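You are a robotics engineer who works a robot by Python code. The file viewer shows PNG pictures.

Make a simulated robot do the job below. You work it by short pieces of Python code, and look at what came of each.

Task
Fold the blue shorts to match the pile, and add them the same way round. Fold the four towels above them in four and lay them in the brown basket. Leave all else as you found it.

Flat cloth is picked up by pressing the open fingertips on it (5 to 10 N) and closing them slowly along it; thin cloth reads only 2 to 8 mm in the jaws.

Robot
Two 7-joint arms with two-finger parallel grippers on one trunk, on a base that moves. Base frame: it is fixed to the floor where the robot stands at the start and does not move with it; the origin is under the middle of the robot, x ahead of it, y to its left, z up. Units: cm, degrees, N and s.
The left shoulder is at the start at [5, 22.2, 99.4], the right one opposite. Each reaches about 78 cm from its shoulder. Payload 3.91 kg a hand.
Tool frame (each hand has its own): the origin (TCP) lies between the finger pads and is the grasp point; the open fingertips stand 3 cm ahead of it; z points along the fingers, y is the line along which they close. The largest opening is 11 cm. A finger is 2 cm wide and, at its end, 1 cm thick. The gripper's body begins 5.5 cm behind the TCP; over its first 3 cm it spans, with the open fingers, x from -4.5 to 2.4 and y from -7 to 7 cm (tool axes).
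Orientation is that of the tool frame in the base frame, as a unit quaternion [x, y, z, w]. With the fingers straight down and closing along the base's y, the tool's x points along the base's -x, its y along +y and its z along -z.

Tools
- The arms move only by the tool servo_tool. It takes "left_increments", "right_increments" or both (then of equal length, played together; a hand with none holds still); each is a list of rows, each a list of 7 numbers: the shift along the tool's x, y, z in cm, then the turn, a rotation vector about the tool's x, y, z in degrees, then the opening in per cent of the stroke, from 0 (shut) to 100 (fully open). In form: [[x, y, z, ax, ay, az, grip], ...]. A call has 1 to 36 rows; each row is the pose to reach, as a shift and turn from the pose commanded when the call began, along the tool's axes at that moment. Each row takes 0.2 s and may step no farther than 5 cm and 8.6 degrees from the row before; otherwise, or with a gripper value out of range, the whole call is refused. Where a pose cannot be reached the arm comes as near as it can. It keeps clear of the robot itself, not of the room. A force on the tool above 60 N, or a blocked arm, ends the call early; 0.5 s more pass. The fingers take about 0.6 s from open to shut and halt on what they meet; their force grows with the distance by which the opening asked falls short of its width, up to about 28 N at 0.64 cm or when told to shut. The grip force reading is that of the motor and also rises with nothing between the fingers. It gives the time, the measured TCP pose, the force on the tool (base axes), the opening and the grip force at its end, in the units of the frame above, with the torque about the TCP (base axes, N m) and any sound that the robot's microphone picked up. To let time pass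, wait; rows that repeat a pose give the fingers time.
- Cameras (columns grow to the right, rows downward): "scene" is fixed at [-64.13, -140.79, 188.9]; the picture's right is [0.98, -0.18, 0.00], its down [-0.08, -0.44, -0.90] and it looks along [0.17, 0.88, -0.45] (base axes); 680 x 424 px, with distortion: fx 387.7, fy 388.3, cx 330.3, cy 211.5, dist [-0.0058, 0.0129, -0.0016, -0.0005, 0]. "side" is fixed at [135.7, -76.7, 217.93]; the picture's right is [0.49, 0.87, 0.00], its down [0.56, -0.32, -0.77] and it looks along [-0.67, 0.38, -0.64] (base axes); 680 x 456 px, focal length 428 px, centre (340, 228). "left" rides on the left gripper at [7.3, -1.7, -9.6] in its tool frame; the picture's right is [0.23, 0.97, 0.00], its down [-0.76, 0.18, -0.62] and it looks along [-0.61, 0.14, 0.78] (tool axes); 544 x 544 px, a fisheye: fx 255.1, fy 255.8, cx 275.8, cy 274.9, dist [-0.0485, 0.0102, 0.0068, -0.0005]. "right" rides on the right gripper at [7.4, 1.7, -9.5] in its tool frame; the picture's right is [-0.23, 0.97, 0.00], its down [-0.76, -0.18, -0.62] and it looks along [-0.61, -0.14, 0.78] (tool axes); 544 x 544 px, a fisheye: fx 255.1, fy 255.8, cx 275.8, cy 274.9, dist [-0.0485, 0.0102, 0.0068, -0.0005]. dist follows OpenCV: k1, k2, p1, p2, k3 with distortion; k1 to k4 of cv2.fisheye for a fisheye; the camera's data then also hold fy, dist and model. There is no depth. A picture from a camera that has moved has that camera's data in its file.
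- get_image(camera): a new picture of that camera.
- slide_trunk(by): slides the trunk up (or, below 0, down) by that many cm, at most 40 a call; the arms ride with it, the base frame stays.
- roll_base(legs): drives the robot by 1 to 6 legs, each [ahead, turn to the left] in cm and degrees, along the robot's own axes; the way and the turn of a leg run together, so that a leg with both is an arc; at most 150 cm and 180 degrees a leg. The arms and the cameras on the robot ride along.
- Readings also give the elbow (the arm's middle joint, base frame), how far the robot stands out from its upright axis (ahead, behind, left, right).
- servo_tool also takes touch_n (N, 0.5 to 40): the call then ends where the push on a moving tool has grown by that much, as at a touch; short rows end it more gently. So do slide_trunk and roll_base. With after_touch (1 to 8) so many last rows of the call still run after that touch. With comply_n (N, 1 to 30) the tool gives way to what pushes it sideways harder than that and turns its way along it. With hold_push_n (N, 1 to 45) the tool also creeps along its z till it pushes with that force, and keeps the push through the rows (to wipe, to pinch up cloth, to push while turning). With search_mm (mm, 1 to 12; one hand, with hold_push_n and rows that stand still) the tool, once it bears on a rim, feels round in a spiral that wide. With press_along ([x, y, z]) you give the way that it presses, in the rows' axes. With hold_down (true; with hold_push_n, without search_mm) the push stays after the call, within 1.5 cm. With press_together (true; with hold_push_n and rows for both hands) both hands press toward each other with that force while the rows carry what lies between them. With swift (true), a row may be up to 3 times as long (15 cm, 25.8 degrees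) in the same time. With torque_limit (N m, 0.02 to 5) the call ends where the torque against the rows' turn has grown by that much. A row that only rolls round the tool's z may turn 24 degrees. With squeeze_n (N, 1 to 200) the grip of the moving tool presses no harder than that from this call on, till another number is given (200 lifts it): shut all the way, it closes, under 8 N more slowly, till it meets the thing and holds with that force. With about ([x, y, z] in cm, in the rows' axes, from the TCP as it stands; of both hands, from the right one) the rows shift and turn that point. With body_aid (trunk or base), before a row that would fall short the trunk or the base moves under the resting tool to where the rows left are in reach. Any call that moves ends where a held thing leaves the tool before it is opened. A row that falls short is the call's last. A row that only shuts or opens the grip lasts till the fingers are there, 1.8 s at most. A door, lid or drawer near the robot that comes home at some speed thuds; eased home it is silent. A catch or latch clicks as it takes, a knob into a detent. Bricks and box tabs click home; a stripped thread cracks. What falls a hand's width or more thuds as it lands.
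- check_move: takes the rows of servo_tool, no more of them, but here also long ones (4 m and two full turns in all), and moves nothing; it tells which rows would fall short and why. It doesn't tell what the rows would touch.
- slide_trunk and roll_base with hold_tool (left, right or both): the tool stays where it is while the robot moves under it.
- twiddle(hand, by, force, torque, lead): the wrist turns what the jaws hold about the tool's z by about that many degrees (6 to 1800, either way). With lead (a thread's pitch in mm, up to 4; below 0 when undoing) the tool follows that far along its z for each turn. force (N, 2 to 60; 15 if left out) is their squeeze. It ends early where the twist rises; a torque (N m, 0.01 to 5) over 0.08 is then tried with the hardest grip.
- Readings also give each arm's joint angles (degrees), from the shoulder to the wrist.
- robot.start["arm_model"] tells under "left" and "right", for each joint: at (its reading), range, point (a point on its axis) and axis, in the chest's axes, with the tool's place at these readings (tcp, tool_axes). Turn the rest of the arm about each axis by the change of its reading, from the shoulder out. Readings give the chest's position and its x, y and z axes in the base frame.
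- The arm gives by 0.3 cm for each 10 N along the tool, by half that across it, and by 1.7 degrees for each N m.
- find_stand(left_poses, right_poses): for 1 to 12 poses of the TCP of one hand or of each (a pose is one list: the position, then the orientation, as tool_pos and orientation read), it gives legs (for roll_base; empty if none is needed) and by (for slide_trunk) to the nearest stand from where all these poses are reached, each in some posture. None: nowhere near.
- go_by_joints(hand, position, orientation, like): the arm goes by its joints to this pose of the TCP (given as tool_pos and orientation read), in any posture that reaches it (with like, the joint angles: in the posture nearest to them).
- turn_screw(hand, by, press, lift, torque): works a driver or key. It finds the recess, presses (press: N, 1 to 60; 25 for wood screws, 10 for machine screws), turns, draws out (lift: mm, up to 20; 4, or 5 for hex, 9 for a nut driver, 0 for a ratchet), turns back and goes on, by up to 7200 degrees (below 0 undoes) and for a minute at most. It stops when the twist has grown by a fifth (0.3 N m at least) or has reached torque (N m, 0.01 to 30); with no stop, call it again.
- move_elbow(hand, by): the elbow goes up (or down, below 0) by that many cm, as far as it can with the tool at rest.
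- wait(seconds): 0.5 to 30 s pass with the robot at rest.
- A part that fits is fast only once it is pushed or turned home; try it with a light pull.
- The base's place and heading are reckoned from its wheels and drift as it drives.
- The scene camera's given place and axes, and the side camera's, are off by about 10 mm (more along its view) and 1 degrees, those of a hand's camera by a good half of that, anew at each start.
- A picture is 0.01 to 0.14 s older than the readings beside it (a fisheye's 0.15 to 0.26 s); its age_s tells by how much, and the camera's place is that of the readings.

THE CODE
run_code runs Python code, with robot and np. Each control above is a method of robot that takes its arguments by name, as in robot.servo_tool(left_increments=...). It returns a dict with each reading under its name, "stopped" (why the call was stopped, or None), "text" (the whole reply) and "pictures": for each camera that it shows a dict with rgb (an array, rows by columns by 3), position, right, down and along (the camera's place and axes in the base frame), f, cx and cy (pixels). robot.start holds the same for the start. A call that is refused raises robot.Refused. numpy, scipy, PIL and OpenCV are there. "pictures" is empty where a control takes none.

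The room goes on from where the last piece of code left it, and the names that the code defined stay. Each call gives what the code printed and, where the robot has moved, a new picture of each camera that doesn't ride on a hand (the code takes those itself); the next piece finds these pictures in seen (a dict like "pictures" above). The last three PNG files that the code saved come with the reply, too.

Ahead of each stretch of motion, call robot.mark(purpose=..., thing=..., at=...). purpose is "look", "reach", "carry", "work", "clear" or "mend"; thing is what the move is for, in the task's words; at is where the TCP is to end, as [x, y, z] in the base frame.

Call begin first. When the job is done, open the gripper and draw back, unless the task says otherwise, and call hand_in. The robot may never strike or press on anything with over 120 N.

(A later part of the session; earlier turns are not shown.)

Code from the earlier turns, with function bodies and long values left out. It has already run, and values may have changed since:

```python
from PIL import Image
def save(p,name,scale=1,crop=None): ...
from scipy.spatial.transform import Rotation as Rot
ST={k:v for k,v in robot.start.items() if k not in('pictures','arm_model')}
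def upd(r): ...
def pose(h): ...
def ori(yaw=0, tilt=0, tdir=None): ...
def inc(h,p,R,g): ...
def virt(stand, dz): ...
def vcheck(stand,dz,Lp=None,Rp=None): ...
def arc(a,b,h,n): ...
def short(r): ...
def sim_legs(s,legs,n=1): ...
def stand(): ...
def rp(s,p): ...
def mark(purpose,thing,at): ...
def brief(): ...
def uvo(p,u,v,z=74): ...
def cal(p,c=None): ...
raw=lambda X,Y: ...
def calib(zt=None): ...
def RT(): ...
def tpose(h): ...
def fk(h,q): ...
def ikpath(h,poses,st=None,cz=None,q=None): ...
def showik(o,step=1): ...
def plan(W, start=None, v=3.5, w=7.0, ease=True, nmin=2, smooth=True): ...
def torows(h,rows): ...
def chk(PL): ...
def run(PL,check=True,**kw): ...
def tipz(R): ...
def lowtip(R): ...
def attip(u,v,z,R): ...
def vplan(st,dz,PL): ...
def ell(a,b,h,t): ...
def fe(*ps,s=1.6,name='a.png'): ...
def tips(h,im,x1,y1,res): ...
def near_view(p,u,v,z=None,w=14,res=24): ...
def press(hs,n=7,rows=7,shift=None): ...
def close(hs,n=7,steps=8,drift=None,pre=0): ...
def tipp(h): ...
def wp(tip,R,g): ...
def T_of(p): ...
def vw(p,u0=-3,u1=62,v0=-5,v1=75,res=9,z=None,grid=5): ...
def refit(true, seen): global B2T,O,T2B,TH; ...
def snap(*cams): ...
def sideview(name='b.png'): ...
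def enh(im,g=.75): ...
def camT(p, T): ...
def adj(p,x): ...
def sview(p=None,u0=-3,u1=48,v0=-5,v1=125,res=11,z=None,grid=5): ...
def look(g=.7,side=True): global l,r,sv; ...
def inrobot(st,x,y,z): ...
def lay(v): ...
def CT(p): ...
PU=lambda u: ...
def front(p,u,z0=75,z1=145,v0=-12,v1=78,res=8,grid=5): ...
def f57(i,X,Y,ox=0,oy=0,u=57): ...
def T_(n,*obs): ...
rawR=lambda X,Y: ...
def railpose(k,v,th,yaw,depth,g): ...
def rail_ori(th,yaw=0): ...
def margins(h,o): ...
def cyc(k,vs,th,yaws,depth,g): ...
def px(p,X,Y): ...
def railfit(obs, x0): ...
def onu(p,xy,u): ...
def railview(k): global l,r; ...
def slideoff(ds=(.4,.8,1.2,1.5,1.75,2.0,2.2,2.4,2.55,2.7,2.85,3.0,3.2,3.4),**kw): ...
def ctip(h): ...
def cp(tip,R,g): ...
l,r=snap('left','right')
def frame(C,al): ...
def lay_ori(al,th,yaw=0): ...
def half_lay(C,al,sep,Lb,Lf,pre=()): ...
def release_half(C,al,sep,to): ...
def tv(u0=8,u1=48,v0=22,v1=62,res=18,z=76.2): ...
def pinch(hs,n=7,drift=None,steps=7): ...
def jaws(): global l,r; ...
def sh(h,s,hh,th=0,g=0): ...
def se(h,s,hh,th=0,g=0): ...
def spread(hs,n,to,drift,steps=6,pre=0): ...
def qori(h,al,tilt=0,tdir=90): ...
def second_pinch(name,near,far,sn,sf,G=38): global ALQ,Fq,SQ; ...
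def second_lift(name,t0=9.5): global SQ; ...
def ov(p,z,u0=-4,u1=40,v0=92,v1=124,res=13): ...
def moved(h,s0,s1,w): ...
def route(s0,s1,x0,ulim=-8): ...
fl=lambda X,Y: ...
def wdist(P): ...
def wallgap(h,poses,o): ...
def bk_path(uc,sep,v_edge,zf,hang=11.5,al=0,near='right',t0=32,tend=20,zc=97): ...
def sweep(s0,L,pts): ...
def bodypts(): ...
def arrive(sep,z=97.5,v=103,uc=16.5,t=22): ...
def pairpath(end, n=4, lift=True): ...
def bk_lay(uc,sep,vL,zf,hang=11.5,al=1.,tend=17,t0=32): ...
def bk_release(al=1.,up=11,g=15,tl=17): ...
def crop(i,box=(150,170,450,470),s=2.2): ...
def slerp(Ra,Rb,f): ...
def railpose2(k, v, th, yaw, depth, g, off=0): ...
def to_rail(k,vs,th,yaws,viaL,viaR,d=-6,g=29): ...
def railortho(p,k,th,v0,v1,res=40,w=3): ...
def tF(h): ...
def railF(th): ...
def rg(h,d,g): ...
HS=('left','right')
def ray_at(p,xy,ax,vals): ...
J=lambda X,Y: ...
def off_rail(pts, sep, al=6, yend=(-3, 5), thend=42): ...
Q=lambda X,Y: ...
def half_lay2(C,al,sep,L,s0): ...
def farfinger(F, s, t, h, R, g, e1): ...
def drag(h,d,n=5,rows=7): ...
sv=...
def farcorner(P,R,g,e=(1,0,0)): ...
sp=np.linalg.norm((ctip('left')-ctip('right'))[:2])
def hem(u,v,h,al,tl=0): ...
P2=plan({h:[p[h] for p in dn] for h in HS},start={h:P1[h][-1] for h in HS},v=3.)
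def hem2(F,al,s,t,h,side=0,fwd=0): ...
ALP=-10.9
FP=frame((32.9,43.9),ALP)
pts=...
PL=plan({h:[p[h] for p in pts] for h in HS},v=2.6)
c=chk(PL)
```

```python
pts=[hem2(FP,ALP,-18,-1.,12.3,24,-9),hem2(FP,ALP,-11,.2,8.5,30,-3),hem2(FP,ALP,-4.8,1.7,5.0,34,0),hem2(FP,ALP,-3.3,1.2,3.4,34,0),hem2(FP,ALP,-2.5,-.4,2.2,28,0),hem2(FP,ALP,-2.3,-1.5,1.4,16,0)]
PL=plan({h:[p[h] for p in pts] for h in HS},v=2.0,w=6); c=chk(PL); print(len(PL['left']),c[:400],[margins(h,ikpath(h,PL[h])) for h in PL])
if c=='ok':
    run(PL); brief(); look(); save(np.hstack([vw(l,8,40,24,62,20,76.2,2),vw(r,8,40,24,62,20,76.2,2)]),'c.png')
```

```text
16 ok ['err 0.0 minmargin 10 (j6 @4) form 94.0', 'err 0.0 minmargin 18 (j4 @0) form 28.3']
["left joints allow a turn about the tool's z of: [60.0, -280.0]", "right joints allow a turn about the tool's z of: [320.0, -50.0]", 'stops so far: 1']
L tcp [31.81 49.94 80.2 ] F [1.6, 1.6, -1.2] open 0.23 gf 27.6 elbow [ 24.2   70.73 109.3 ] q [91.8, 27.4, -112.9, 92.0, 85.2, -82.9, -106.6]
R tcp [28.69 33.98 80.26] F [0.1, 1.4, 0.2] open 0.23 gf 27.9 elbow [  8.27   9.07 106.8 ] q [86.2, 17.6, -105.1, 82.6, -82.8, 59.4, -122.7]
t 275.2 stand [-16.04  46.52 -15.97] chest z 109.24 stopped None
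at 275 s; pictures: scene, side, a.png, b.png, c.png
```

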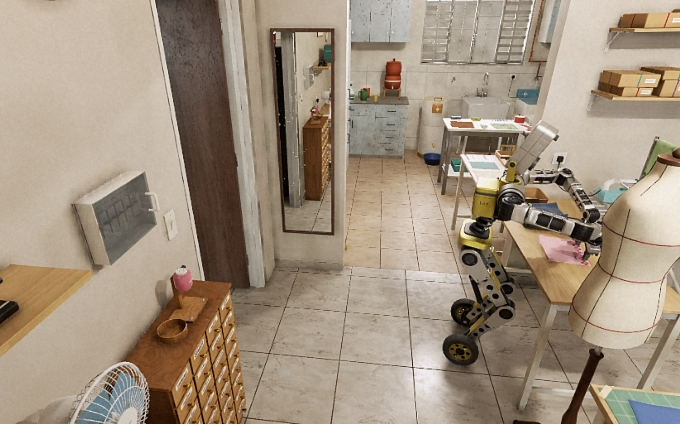

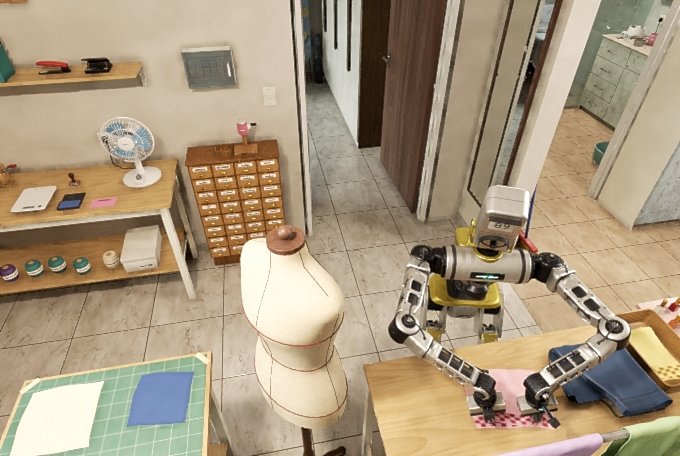

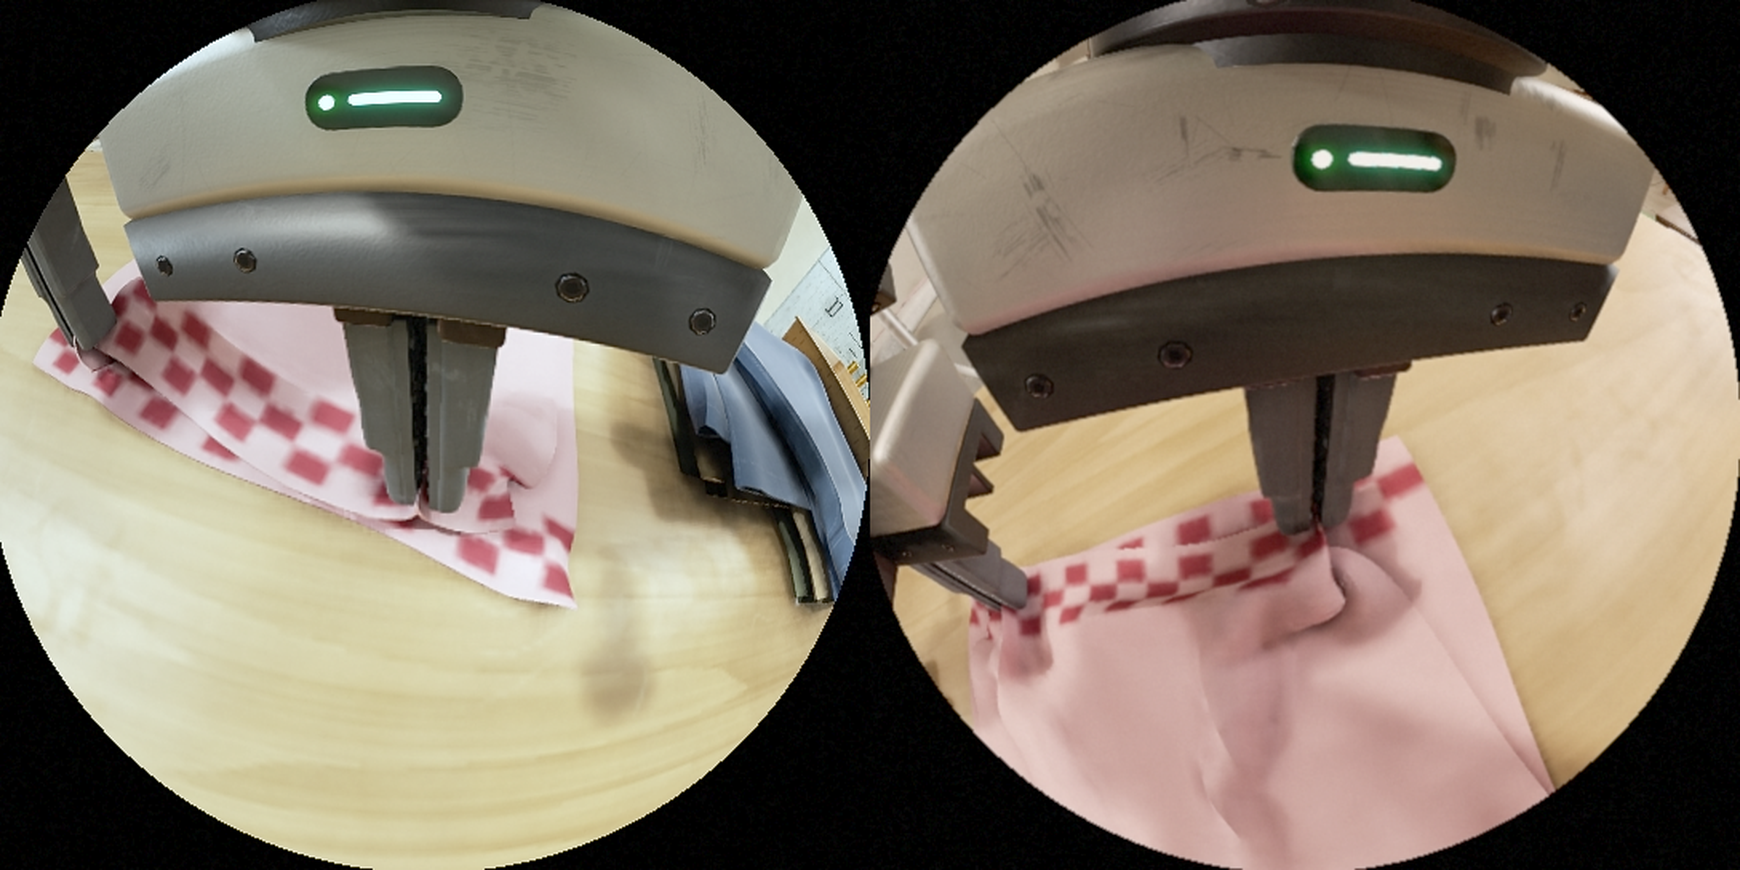

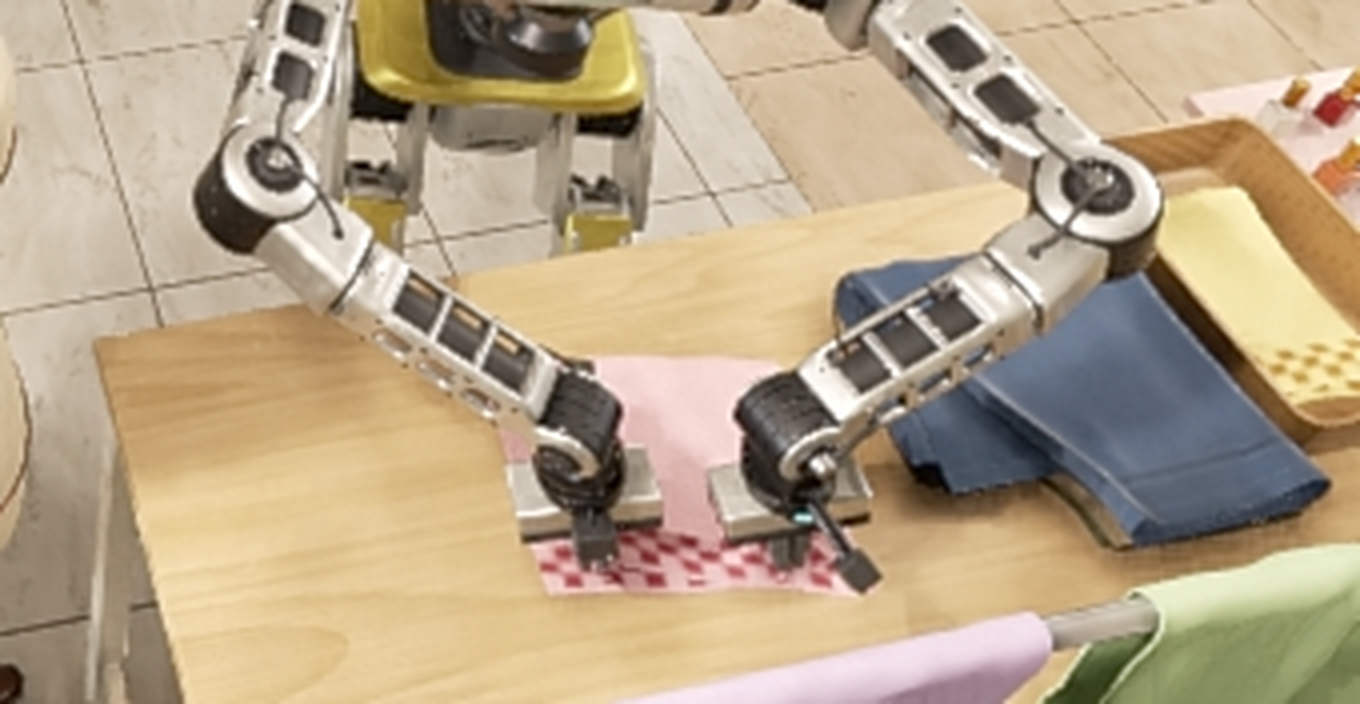

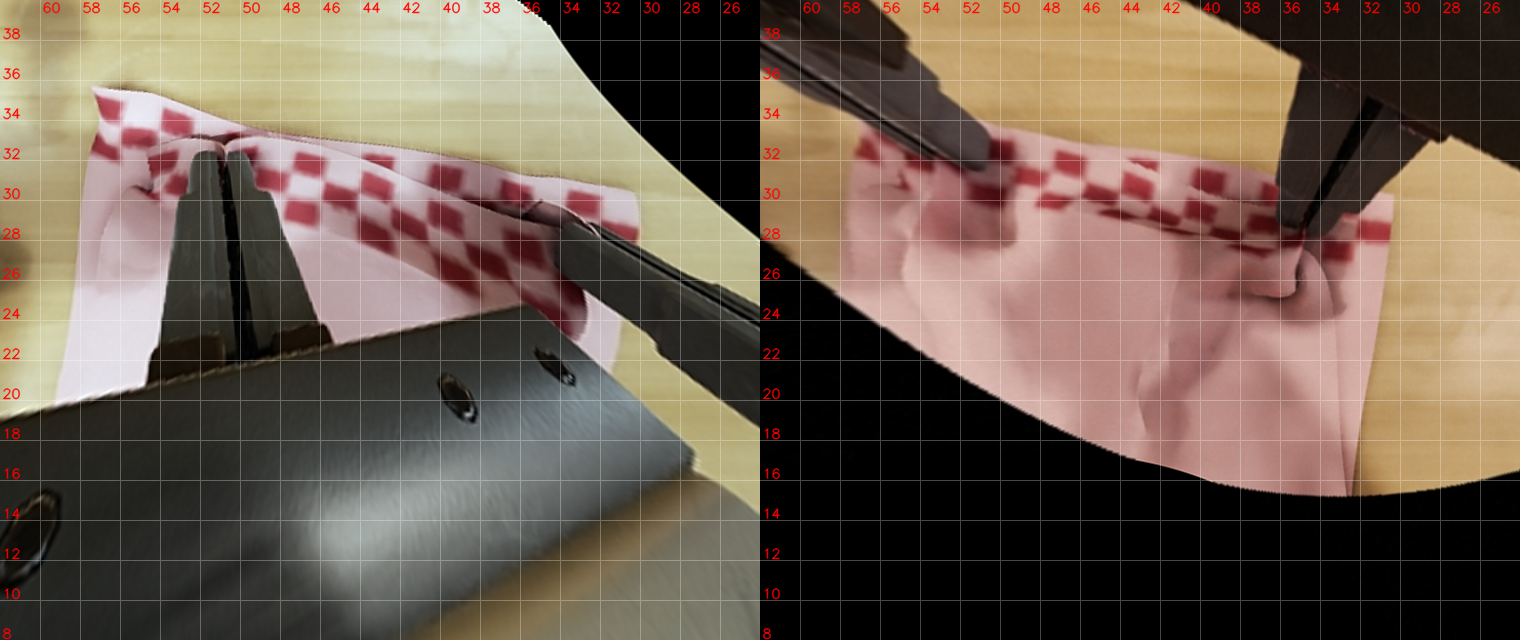

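```python
et=FP(0,1,0)-FP(0,0,0); es=FP(1,0,0)-FP(0,0,0)
W={'left':[cp(FP(-2.1,-1.4+sp/2,.85),qori('left',ALP+3),0)],'right':[cp(FP(-1.2,-1.4-sp/2,.85),qori('right',ALP),0)]}
run(plan(W,v=1.,w=6)); press(list(HS),n=4.5,rows=4); print([ST[h+'_wrist_force'] for h in HS],[ctip(h) for h in HS])
spread(list(HS),4.5,{'left':31,'right':34},{'left':tuple(1.6*et[:2]),'right':tuple(-1.8*et[:2])}); brief(); jaws()
save(np.hstack([vw(l,8,40,24,62,20,76.2,2),vw(r,8,40,24,62,20,76.2,2)]),'c.png')
```

```text
["left joints allow a turn about the tool's z of: [50.0, -280.0]", "right joints allow a turn about the tool's z of: [300.0, -50.0]", 'stops so far: 1']
["left joints allow a turn about the tool's z of: [50.0, -280.0]", "right joints allow a turn about the tool's z of: [300.0, -50.0]", 'stops so far: 1']
[[0.2, 1.9, 5.7], [-1.5, 0.8, 4.8]] [array([32.06, 50.85, 76.23]), array([29.9 , 34.89, 76.38])]
["left joints allow a turn about the tool's z of: [50.0, -290.0]", "right joints allow a turn about the tool's z of: [300.0, -50.0]", 'stops so far: 1']
L tcp [32.33 52.28 79.23] F [-1.4, -2.4, 4.1] open 3.35 gf 0.1 elbow [ 22.35  77.49 108.1 ] q [87.9, 41.1, -108.8, 97.0, 85.5, -70.1, -115.2]
R tcp [29.62 33.2  79.33] F [1.8, 3.2, 2.9] open 3.74 gf 0.6 elbow [ 10.57  13.85 108.3 ] q [88.9, 7.2, -111.2, 73.3, -84.5, 69.0, -119.8]
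t 279.1 stand [-16.04  46.53 -15.97] chest z 109.61 stopped None
at 279 s; pictures: scene, side, a.png, c.png
```

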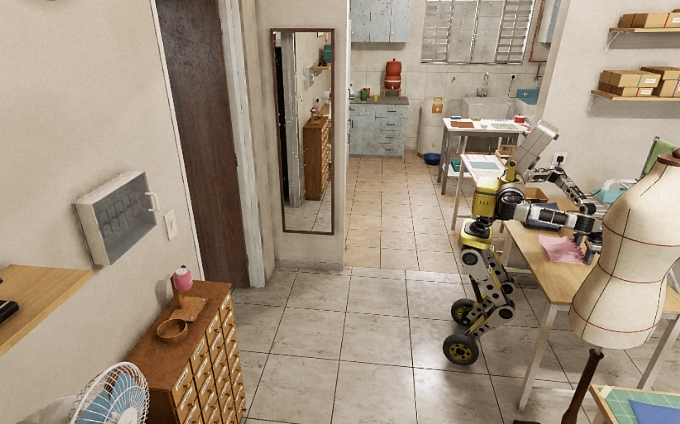

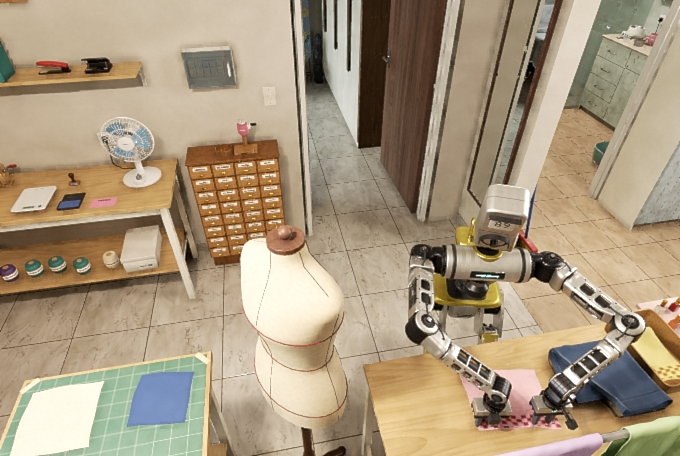

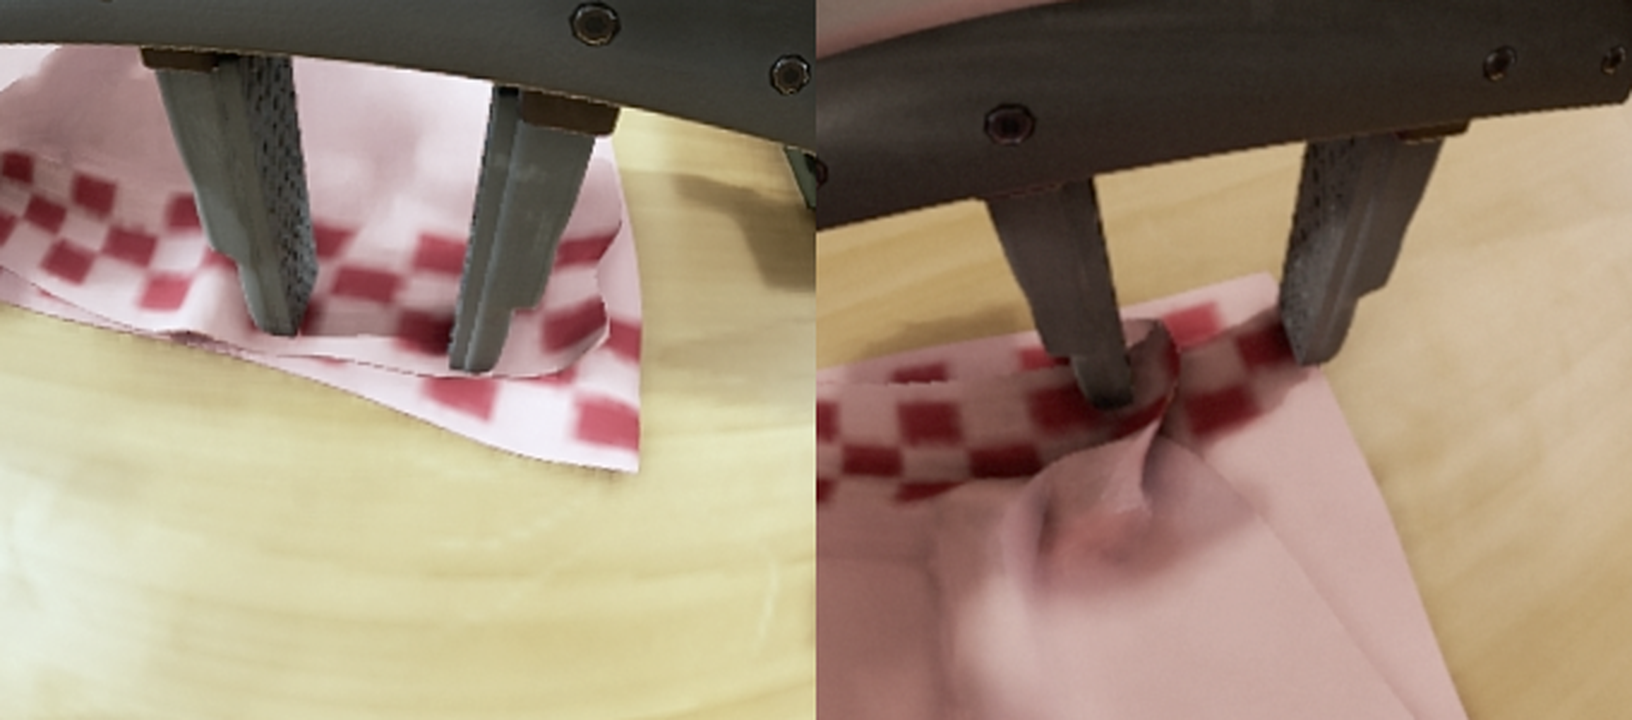

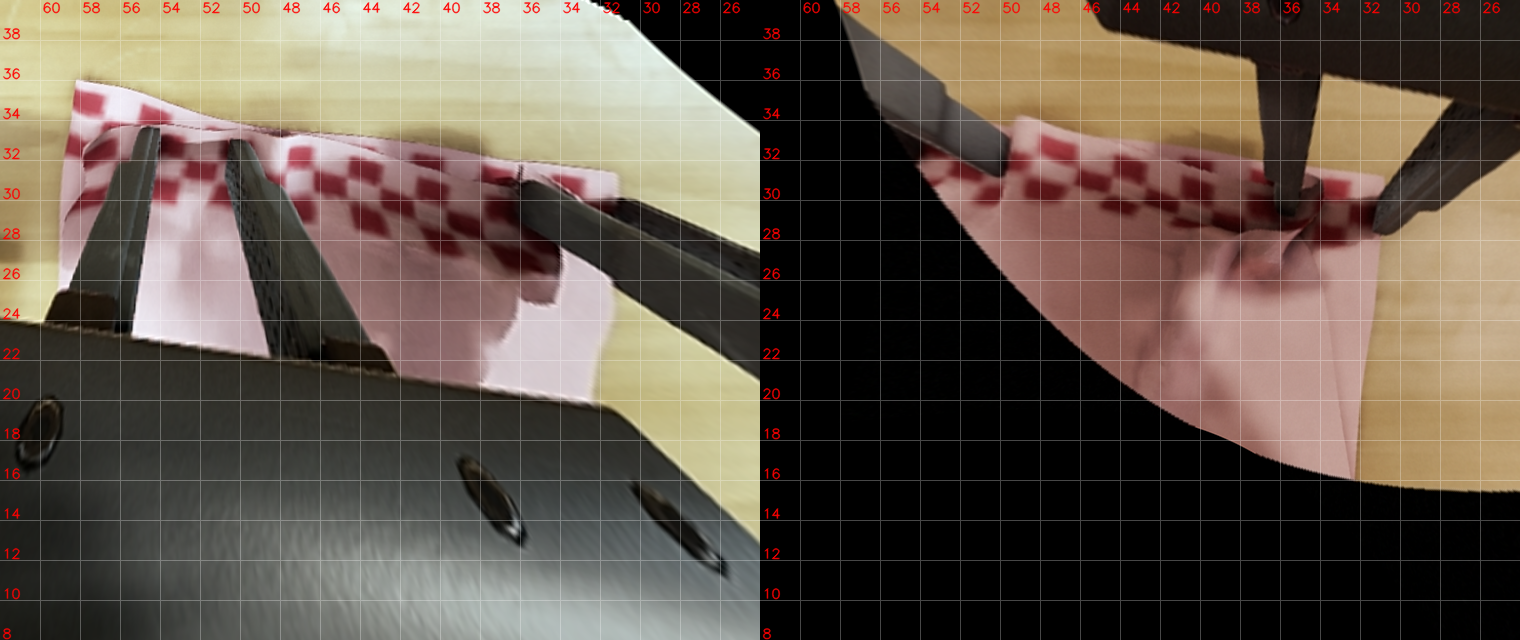

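```python
pl,Rl_=tpose('left'); cr=ctip('right'); Rr_=qori('right',ALP)
n=6
PL={'left':[(pl+[0,.5*i/n,1.6*(i+1)/n],Rl_,31) for i in range(n)],'right':[cp(cr+[0,0,.55],Rr_,34)]+[cp(cr+[0,0,.55]+1.45*et*min(1,(i+1)/4),Rr_,max(0,34-8.5*(i+1))) for i in range(n-1)]}
run(PL,check=False); c0=ctip('right'); print(ST['right_opening'],c0)
W={'left':[cp(ctip('left')+[0,3,3.5],qori('left',ALP+3,14,-90),36)],'right':[cp(c0+[.4,-.3,3.0],qori('right',ALP,22,-90),0)]}
run(plan(W,v=1.2,w=6)); brief(); jaws()
save(np.hstack([vw(l,8,40,24,62,20,76.2,2),vw(r,8,40,24,62,20,76.2,2)]),'c.png')
```

```text
["left joints allow a turn about the tool's z of: [50.0, -290.0]", "right joints allow a turn about the tool's z of: [300.0, -50.0]", 'stops so far: 1']
0.31 [29.93 34.52 76.85]
["left joints allow a turn about the tool's z of: [40.0, -300.0]", "right joints allow a turn about the tool's z of: [290.0, -50.0]", 'stops so far: 1']
L tcp [32.44 56.5  84.02] F [-0.4, 0.1, -2.5] open 3.98 gf 0.1 elbow [ 18.16  84.95 108.9 ] q [89.1, 57.7, -102.4, 103.6, 95.0, -66.1, -128.3]
R tcp [30.44 35.37 82.44] F [-0.6, 1.7, -0.6] open 0.21 gf 7.9 elbow [ 12.35  23.31 109.7 ] q [91.9, -11.5, -116.2, 56.4, -84.0, 88.4, -118.5]
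t 284.8 stand [-16.04  46.52 -15.97] chest z 109.61 stopped None
at 285 s; pictures: scene, side, a.png, c.png
```

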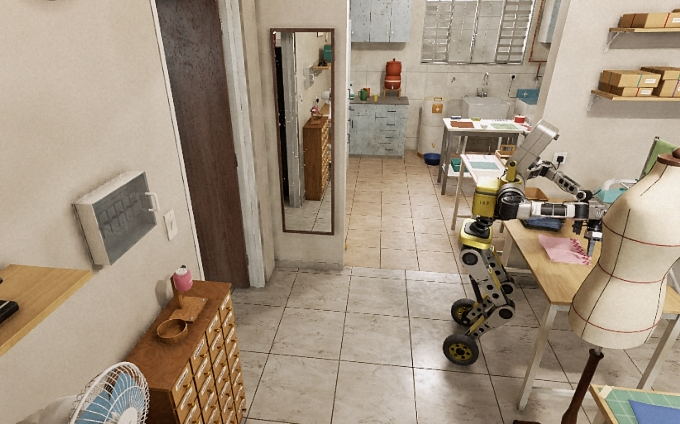

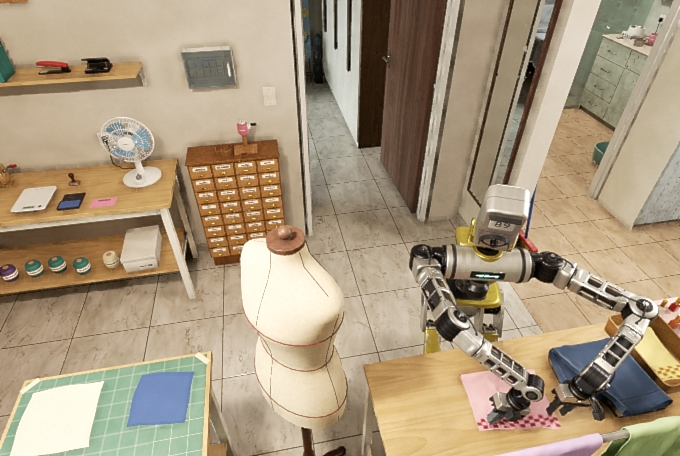

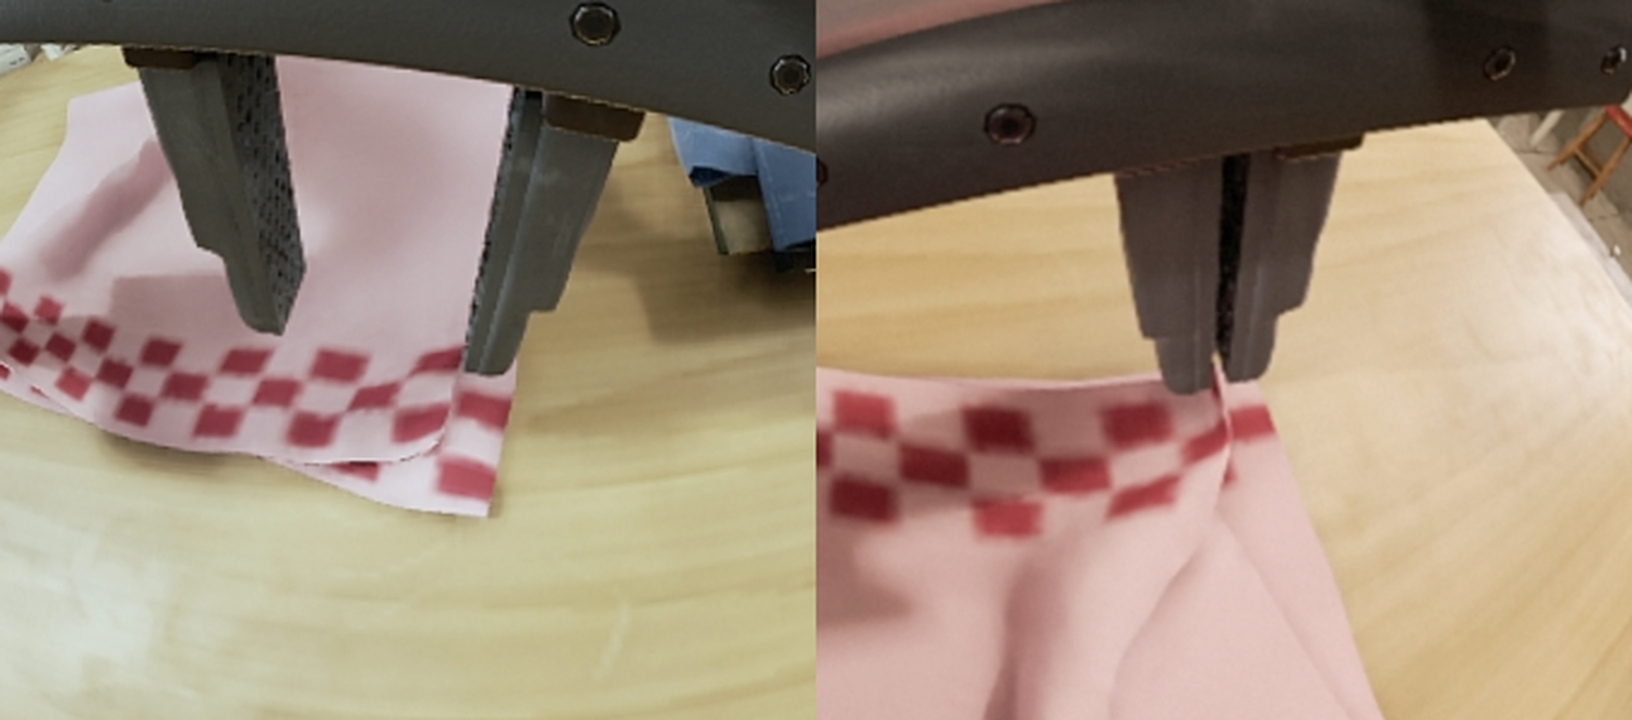

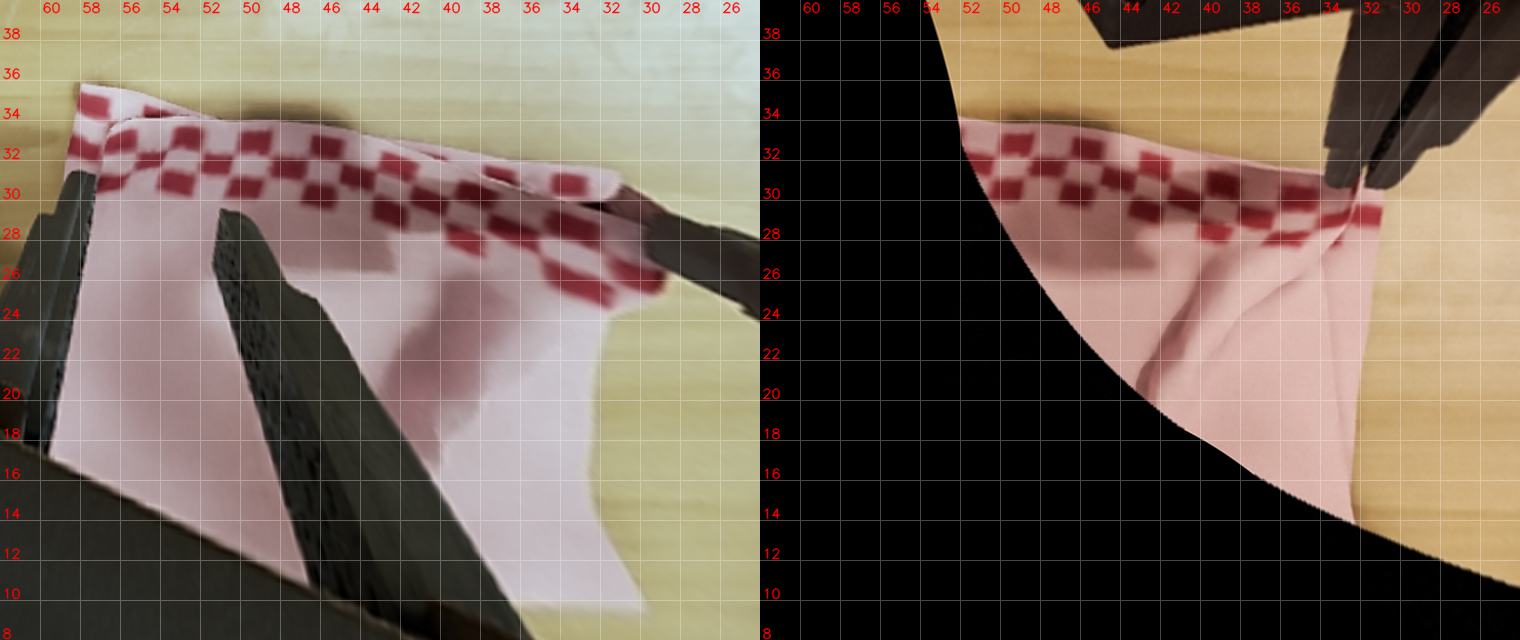

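```python
sv=snap('side')
a=np.array(Image.fromarray(enh(l['rgb'][::-1,::-1],.8)).crop((0,200,180,380)).resize((900,900),Image.LANCZOS))
b=np.array(Image.fromarray(sv['rgb']).crop((470,390,530,450)).resize((900,900),Image.LANCZOS))
save(np.hstack([a,b]),'a.png'); save(front(l,30.6,74,84,26,44,60,1),'b.png')
```

```text
at 285 s; pictures: a.png, b.png
```

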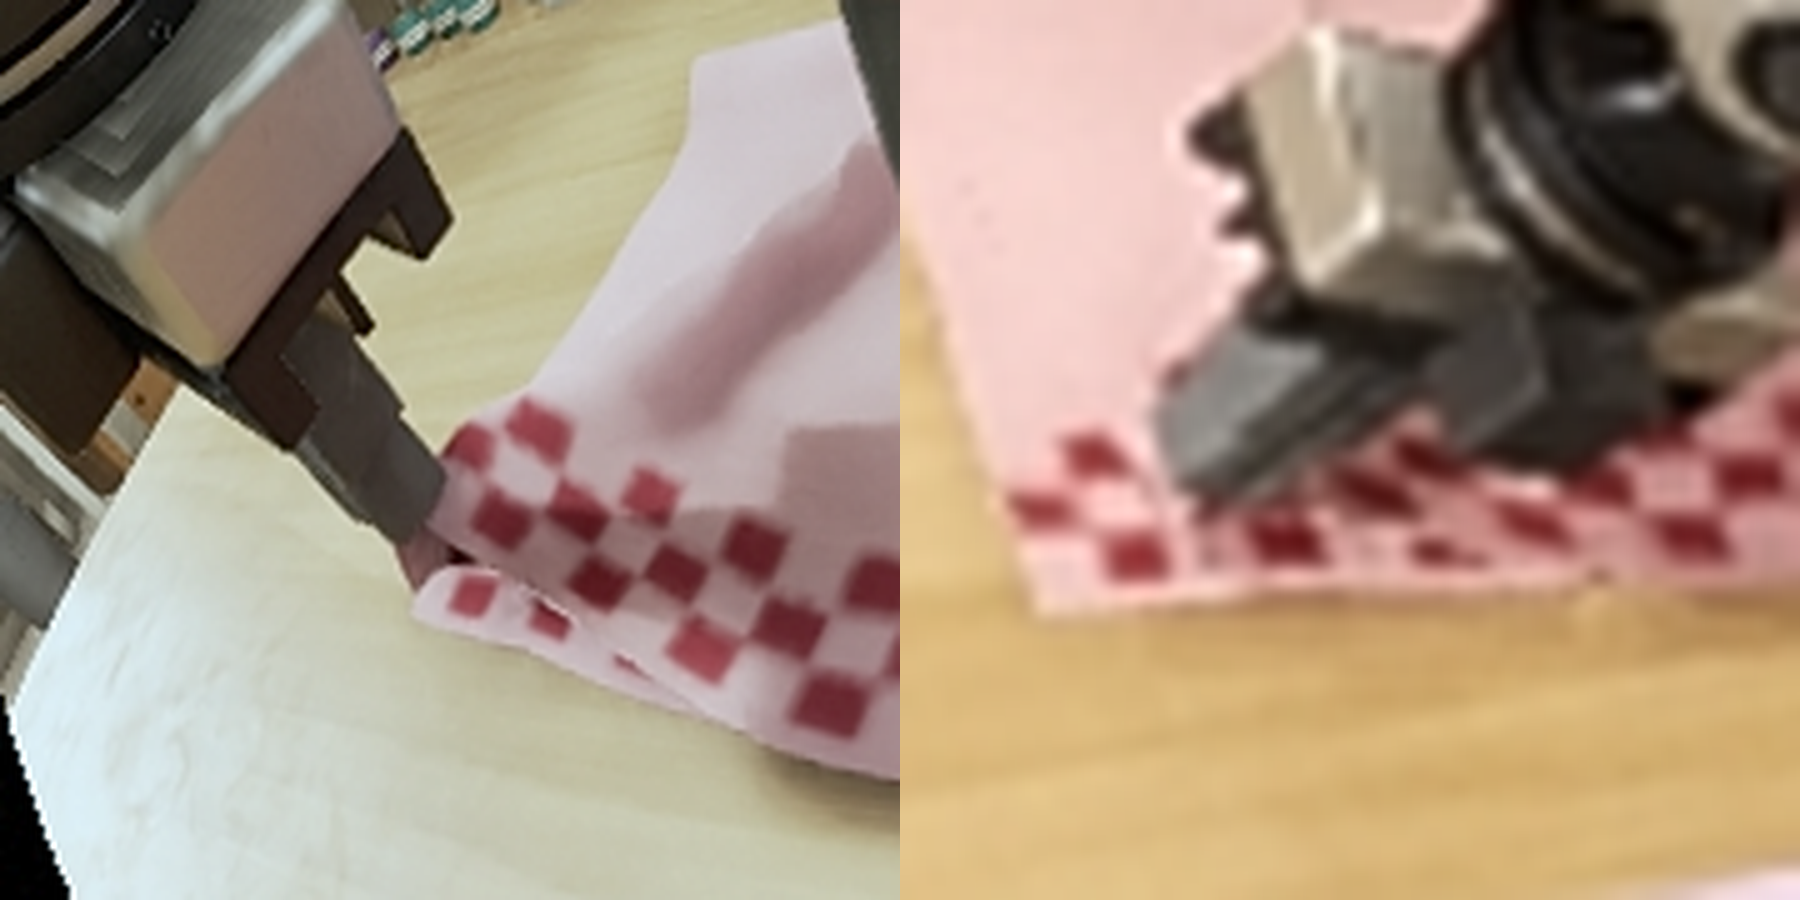

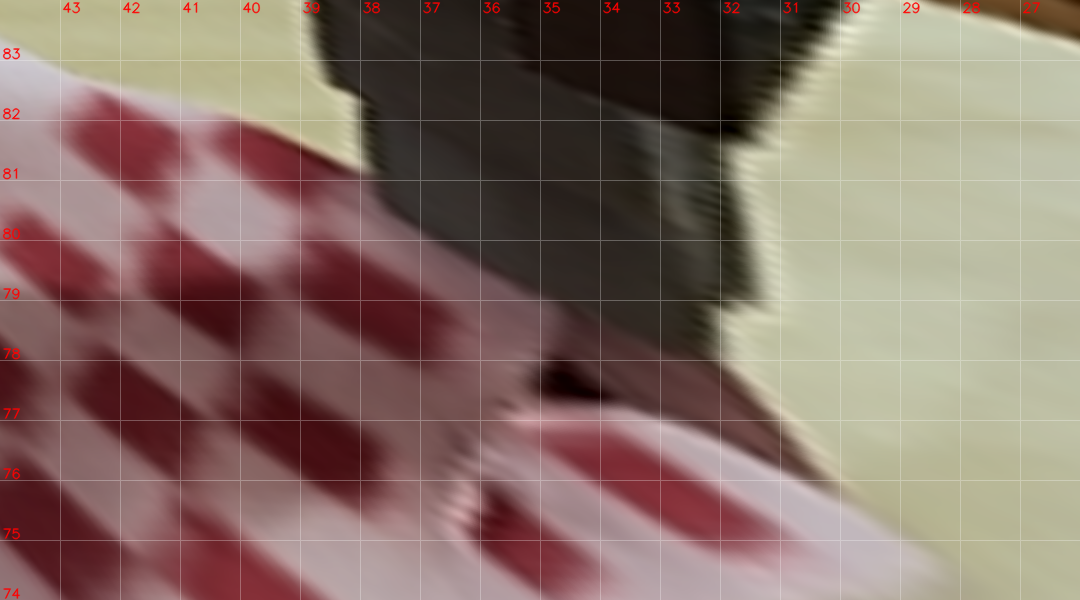

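```python
W={'right':[cp((30.3,32.0,79.6),qori('right',ALP,32,-90),0),cp((30.2,32.3,78.5),qori('right',ALP,32,-90),0),cp((30.2,33.5,77.5),qori('right',ALP,22,-90),0),cp((30.2,34.2,77.0),qori('right',ALP,8,-90),0)]}
PL=plan(W,v=.9,w=5); c=chk(PL); print(c[:300])
if c=='ok': run(PL); brief(); jaws(); save(enh(l['rgb'][::-1,::-1],.8),'b.png',5,(0,200,180,380))
```

```text
ok
["right joints allow a turn about the tool's z of: [290.0, -50.0]", 'stops so far: 1']
L tcp [32.44 56.57 83.99] F [-0.7, 0.4, -2.2] open 3.98 gf 0.0 elbow [ 18.16  84.95 108.9 ] q [89.1, 57.7, -102.4, 103.5, 95.0, -66.1, -128.3]
R tcp [30.29 34.62 80.06] F [0.3, 0.7, 2.2] open 0.21 gf 8.2 elbow [ 11.73  17.93 108.7 ] q [89.8, -0.9, -112.6, 66.2, -84.8, 76.3, -118.4]
t 287.2 stand [-16.04  46.53 -15.97] chest z 109.62 stopped None
at 287 s; pictures: scene, side, a.png, b.png
```

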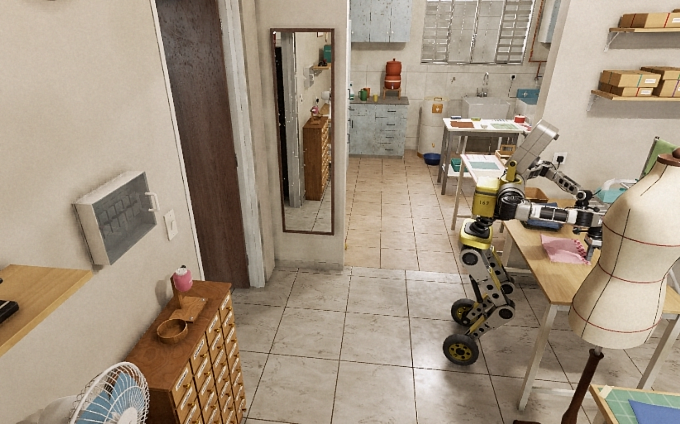

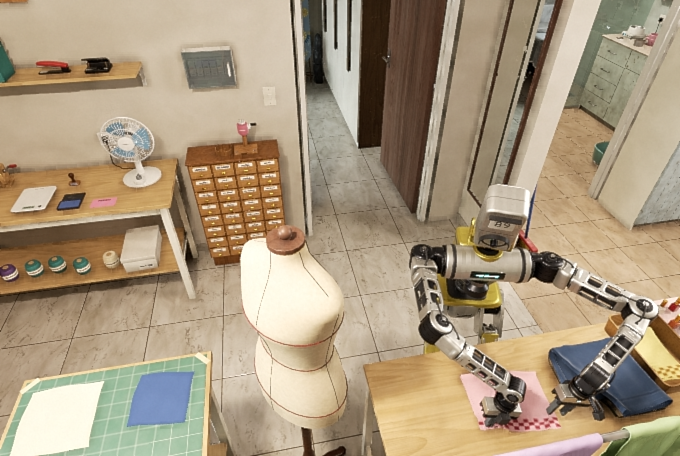

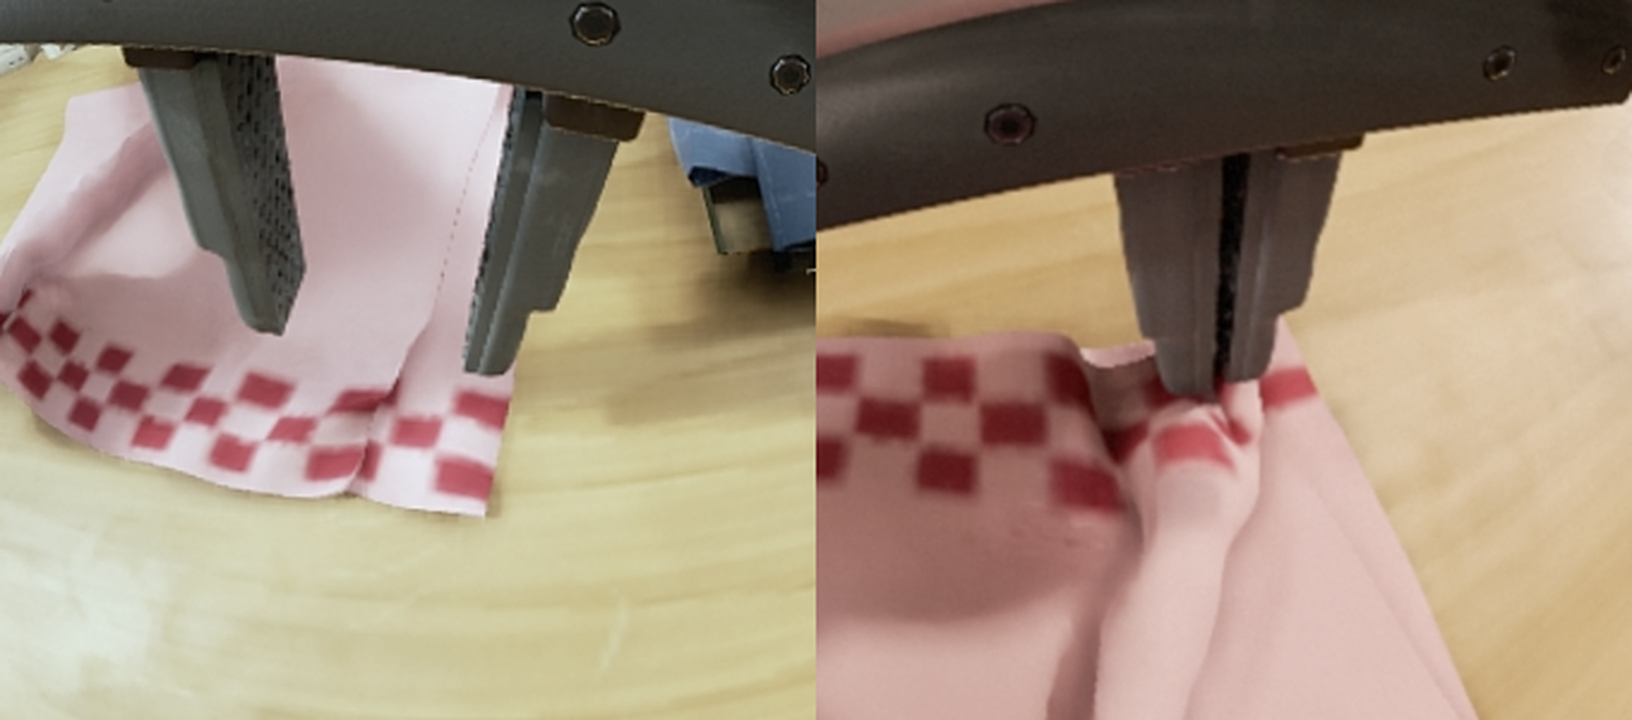

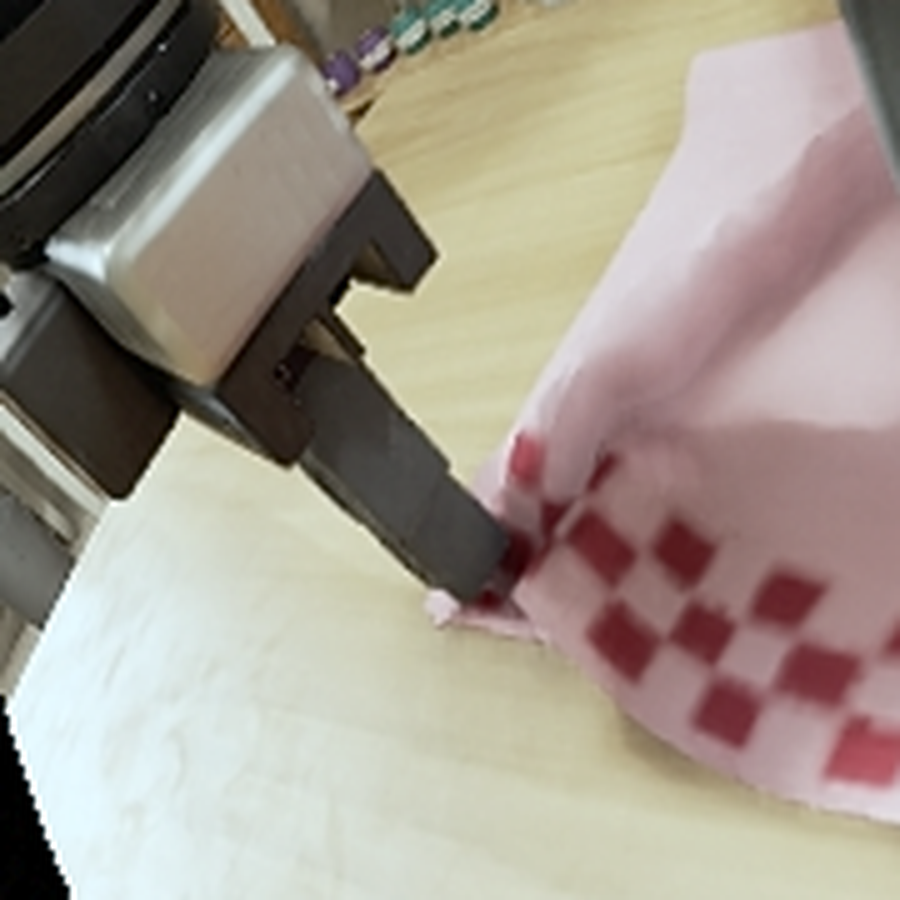

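```python
sv=snap('side')
save(np.hstack([vw(l,16,40,26,62,26,76.3,2),vw(r,16,40,26,48,26,76.3,2)]),'a.png')
a=np.array(Image.fromarray(enh(r['rgb'][::-1,::-1],.8)).crop((220,290,350,420)).resize((900,900),Image.LANCZOS))
b=np.array(Image.fromarray(sv['rgb']).crop((470,395,515,440)).resize((900,900),Image.LANCZOS))
save(np.hstack([a,b]),'b.png')
```

```text
at 287 s; pictures: a.png, b.png
```

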